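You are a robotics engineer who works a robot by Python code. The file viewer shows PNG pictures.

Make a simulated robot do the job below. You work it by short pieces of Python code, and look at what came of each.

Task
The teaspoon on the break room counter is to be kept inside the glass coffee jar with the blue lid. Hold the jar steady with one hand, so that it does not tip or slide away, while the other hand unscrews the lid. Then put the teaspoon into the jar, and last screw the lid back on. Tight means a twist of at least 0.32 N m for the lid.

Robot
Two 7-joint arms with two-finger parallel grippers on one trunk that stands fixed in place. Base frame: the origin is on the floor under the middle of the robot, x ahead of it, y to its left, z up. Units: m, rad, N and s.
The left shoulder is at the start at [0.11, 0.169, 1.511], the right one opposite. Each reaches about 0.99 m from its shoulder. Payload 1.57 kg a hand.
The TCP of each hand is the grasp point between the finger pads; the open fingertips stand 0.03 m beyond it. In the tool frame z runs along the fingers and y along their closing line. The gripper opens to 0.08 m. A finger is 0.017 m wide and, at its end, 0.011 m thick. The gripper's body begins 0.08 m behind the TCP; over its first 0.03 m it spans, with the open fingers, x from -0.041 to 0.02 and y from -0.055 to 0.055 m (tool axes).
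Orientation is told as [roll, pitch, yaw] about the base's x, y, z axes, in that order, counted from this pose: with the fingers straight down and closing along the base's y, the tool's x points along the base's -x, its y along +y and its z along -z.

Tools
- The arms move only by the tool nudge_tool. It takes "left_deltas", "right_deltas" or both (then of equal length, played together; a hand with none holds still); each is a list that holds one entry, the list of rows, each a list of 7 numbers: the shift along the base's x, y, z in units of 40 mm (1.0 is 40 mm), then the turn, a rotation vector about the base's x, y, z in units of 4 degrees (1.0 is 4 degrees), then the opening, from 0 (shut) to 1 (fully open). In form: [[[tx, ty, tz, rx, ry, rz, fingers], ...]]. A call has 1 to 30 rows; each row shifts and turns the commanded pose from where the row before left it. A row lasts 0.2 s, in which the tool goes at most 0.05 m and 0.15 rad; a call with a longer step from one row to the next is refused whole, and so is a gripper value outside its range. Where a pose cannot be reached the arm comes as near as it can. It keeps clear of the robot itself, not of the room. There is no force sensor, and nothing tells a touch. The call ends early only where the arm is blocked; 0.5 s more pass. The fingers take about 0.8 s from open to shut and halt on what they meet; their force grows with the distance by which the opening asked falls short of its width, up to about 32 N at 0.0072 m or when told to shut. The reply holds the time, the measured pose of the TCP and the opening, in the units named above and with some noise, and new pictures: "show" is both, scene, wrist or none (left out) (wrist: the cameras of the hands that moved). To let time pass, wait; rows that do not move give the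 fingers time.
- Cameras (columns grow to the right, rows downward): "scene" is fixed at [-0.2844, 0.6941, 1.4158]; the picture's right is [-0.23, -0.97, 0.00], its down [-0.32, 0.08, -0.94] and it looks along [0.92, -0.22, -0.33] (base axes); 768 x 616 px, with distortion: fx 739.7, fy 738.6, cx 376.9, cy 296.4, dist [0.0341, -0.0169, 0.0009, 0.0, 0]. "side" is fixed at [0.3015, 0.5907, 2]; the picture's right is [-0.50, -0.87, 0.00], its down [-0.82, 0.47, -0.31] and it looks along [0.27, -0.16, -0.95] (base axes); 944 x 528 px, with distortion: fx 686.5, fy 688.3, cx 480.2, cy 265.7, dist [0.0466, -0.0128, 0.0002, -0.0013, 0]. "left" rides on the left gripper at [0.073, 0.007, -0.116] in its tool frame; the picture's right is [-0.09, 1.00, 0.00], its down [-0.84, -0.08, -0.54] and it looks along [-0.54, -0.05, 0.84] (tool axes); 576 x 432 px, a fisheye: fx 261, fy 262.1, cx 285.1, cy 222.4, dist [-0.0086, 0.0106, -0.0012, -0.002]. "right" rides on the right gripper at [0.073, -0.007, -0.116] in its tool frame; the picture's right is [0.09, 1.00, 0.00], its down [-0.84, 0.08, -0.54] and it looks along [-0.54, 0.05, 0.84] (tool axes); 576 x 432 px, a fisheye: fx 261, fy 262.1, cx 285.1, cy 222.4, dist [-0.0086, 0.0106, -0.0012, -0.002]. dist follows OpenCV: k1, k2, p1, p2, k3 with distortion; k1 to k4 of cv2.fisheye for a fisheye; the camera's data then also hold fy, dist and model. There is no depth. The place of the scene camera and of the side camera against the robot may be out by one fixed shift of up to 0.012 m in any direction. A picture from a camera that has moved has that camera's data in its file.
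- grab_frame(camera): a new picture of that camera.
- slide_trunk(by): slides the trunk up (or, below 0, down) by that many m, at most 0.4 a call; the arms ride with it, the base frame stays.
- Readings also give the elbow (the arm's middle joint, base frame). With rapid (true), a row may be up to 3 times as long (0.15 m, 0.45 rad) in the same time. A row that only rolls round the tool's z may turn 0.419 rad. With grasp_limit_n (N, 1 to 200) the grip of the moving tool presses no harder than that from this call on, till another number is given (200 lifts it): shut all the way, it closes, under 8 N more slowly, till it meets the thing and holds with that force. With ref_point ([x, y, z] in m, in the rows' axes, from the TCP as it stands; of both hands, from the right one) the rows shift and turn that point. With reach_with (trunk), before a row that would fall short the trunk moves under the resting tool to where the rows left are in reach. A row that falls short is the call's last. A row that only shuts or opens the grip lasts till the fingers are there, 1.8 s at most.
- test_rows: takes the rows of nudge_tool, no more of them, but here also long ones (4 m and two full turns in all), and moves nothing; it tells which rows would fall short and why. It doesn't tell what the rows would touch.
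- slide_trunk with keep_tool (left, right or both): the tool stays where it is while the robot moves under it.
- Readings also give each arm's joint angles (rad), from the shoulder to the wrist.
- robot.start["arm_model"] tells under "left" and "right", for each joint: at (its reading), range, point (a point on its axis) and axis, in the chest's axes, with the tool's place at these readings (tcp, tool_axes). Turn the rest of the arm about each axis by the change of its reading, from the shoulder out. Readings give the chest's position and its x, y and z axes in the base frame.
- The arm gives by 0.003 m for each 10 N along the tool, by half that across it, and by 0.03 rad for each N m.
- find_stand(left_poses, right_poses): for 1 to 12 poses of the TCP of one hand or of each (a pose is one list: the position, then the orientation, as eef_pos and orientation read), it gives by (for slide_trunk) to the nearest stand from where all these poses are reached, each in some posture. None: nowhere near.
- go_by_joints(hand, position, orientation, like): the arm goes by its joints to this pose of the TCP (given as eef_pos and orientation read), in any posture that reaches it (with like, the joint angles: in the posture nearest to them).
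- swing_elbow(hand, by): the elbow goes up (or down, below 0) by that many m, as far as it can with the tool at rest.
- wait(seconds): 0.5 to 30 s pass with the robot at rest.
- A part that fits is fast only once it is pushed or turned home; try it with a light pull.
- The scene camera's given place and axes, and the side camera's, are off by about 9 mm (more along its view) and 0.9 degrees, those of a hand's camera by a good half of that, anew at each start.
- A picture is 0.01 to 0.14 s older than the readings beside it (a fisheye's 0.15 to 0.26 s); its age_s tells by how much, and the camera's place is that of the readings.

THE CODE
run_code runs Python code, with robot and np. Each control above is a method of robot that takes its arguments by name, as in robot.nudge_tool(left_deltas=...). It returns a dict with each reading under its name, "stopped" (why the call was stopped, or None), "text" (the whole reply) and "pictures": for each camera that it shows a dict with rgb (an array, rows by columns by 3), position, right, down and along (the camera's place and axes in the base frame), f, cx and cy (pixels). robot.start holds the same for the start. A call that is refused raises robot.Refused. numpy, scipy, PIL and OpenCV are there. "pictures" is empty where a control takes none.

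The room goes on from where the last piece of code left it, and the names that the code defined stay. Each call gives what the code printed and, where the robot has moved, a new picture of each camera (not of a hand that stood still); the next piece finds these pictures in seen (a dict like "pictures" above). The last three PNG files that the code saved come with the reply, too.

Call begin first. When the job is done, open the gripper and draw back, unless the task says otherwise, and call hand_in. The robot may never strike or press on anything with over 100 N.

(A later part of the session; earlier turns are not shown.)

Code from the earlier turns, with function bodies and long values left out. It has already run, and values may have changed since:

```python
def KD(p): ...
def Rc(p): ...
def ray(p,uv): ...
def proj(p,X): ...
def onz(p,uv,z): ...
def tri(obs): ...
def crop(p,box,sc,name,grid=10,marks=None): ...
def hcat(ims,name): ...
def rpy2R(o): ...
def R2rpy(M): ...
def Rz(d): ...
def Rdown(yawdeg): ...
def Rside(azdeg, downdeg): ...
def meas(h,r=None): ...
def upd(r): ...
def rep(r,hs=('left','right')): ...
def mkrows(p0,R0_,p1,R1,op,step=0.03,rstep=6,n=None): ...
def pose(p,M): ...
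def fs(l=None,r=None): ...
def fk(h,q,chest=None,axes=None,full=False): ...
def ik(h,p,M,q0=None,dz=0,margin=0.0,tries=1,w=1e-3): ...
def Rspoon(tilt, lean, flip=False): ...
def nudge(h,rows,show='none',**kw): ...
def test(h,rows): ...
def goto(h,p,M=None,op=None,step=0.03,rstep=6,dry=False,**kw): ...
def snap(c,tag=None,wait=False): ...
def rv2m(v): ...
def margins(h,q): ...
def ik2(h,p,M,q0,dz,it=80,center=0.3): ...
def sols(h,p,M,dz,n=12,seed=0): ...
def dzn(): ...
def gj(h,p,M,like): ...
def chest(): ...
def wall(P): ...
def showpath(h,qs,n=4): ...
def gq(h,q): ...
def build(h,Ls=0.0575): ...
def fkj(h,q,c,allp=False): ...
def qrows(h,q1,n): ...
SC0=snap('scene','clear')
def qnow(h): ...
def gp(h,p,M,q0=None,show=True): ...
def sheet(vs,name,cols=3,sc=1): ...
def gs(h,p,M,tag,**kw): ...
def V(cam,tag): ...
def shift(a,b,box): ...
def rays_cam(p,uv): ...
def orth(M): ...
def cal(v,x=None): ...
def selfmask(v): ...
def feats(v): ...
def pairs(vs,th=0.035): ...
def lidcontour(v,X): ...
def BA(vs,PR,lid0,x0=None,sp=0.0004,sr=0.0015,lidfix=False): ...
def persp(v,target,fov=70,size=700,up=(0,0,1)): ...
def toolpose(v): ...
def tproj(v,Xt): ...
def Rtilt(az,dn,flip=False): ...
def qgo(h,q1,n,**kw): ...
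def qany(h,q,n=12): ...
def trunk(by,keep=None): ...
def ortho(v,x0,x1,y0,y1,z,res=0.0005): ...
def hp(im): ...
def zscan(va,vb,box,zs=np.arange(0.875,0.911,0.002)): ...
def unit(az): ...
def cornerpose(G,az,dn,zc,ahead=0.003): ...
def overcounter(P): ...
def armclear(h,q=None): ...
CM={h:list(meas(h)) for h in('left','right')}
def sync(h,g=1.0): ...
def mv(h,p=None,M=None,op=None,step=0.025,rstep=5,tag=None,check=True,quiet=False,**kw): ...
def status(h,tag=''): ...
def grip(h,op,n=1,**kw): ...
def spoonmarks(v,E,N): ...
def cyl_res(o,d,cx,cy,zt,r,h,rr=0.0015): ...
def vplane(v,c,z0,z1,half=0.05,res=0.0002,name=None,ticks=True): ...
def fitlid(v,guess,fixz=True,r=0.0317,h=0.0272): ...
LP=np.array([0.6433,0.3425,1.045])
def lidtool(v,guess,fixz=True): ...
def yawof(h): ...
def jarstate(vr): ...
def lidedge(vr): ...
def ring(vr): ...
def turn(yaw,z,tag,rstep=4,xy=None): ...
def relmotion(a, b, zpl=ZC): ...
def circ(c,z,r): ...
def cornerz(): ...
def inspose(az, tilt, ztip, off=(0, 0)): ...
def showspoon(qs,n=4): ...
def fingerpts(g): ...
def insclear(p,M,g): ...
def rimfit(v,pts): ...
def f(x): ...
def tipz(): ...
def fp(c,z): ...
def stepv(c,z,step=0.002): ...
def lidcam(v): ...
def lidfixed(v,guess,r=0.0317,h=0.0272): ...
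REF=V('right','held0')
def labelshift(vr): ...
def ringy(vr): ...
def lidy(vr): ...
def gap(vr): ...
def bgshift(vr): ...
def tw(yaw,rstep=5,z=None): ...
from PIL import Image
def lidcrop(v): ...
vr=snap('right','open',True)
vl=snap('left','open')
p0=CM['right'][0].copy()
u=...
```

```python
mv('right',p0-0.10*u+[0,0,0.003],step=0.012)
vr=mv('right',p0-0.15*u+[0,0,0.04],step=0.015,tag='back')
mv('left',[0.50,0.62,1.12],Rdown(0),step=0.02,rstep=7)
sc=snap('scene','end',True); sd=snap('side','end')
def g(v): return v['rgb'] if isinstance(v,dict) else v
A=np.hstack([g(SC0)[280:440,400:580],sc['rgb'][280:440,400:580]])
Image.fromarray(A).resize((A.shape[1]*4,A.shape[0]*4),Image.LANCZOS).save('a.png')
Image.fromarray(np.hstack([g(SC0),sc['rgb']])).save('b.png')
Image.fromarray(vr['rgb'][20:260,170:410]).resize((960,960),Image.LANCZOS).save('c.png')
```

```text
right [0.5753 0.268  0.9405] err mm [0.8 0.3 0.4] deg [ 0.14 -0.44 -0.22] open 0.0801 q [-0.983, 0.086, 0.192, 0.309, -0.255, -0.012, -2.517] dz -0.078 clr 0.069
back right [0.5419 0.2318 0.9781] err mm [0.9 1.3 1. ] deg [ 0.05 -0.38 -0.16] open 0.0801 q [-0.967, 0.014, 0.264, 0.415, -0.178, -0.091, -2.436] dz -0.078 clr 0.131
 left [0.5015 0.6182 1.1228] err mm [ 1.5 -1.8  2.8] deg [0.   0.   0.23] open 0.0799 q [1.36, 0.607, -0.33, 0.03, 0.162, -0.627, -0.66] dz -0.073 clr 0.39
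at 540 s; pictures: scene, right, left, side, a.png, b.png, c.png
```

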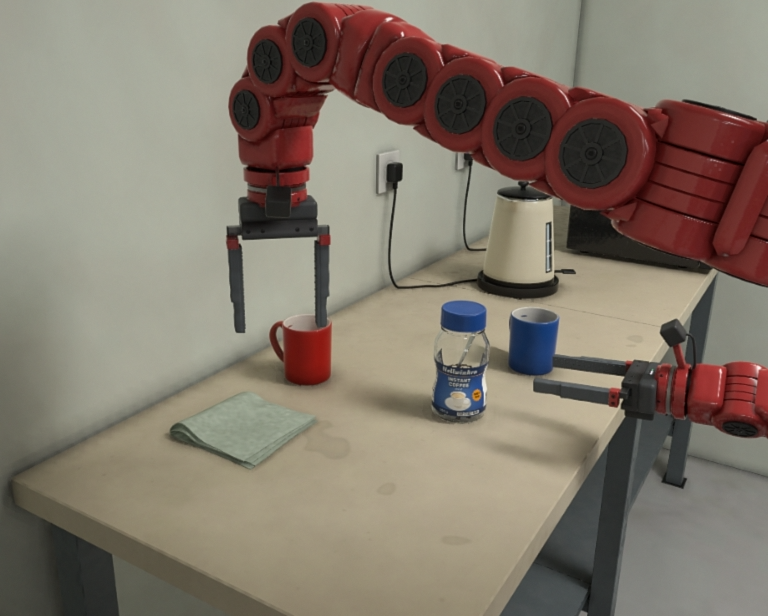

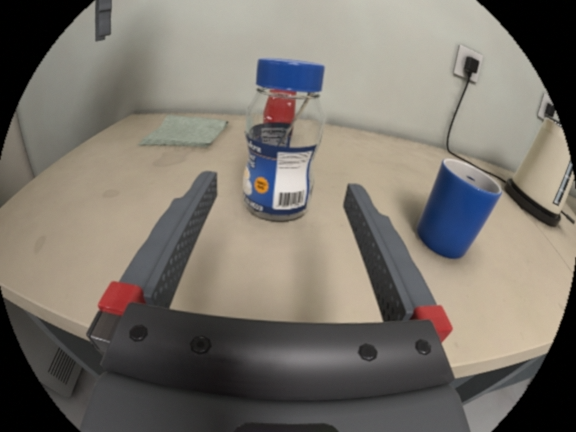

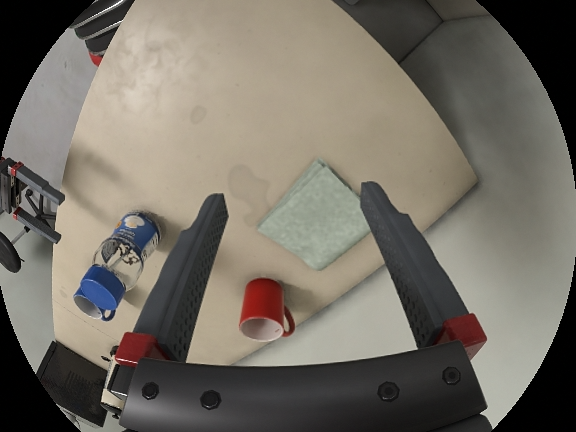

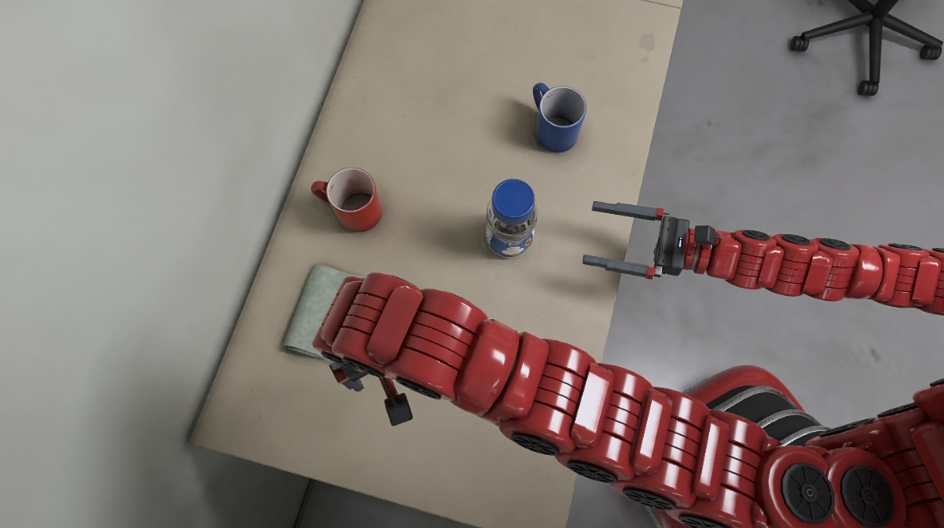

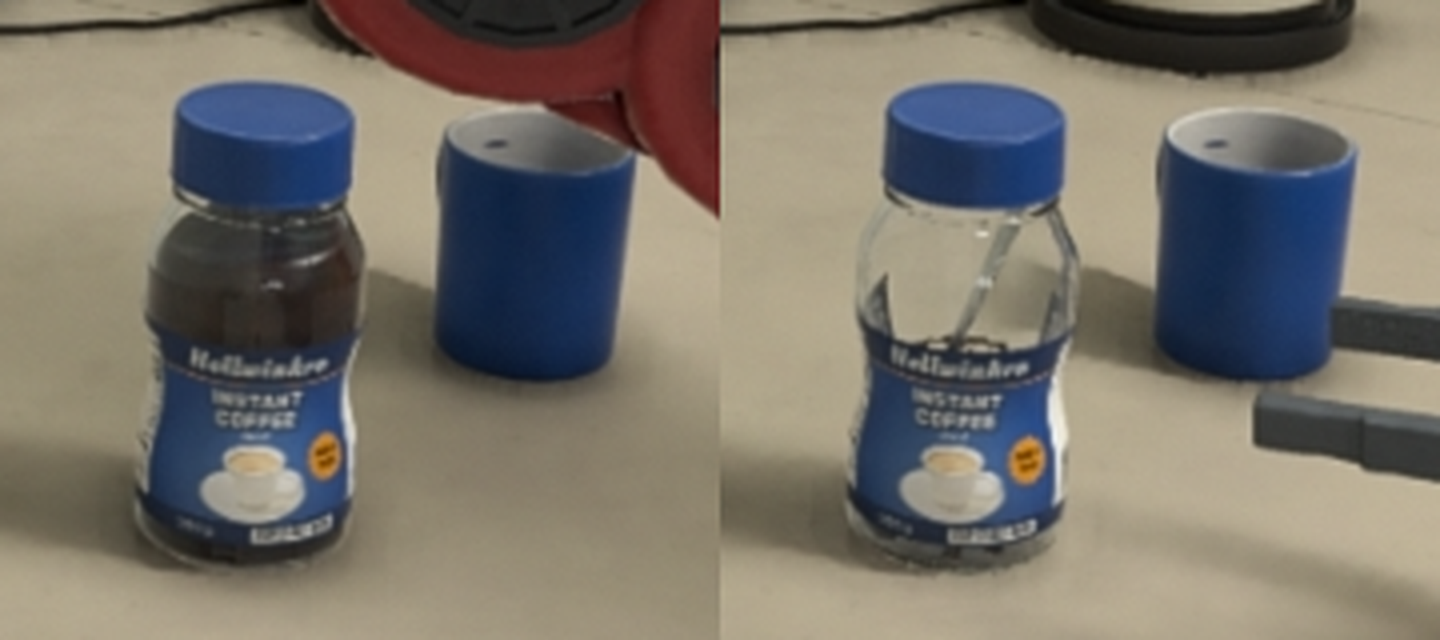

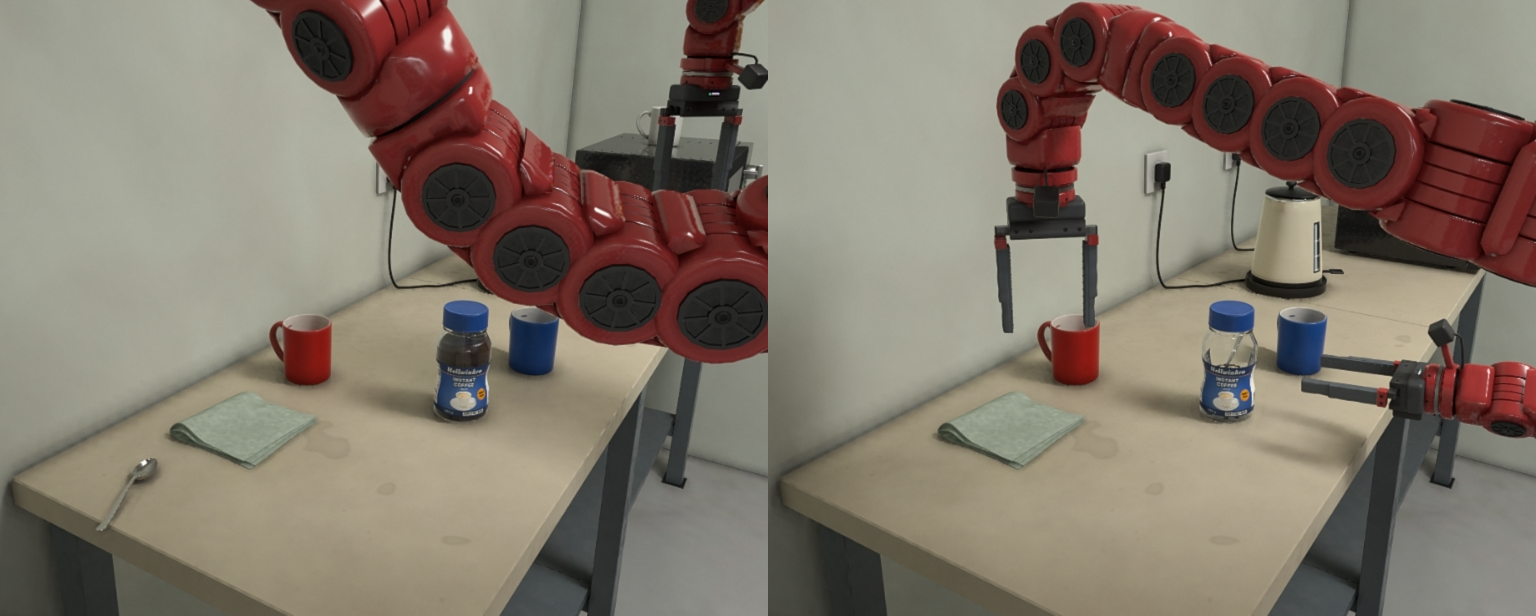

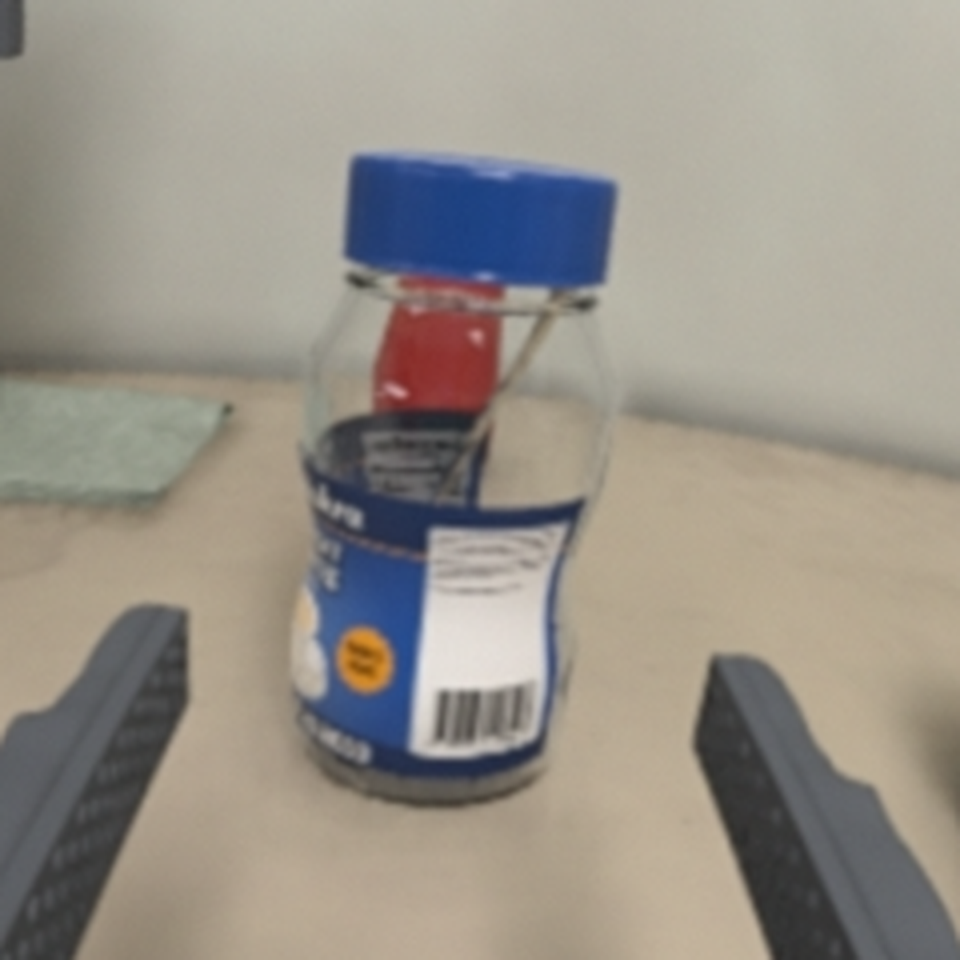

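```python
vr=mv('right',p0-0.21*u+[0,0,0.09],step=0.02,tag='back2')
upd(robot.wait(seconds=2))
sc2=snap('scene','end2')
print(shift(sc,sc2,(432,298,492,424)), shift(SC0 if isinstance(SC0,dict) else {'rgb':SC0},sc2,(438,298,492,335)))
status('left');status('right')
```

```text
back2 right [0.502  0.1863 1.0268] err mm [ 1.1  0.4 -0.3] deg [ 0.1  -0.41 -0.1 ] open 0.0801 q [-0.836, -0.047, 0.361, 0.527, -0.082, -0.164, -2.349] dz -0.073 clr 0.209
(0.999, array([0., 0.])) (0.906, array([-2.12, -0.78]))
 left [0.5015 0.6181 1.1227] err mm [ 1.5 -1.9  2.7] deg [0.   0.   0.23] open 0.0799 q [1.358, 0.607, -0.33, 0.03, 0.162, -0.627, -0.66] dz -0.073 clr 0.39
 right [0.5021 0.1865 1.0268] err mm [ 1.2  0.6 -0.3] deg [ 0.09 -0.41 -0.16] open 0.0801 q [-0.836, -0.047, 0.361, 0.527, -0.082, -0.164, -2.349] dz -0.073 clr 0.209
at 545 s; pictures: scene, right, side
```

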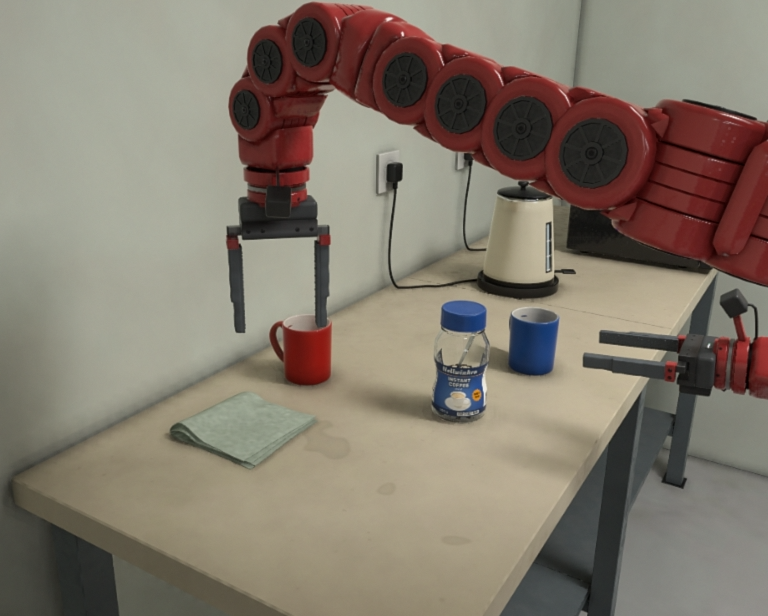

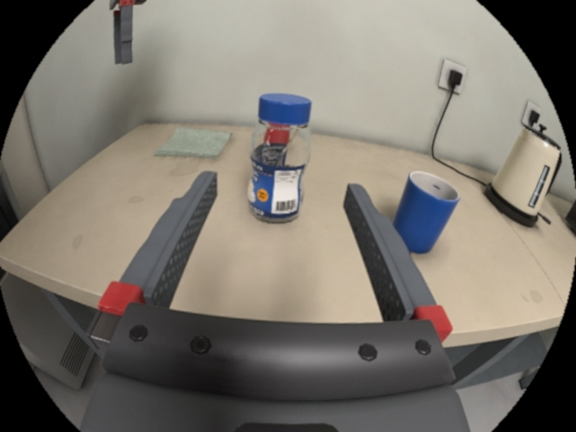

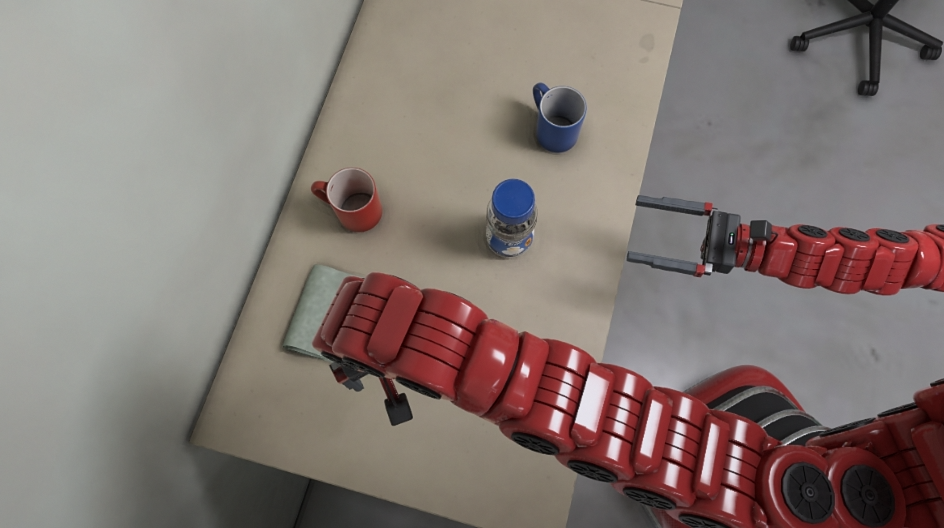

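Request:
hand_in()

```text
Handed in.
```

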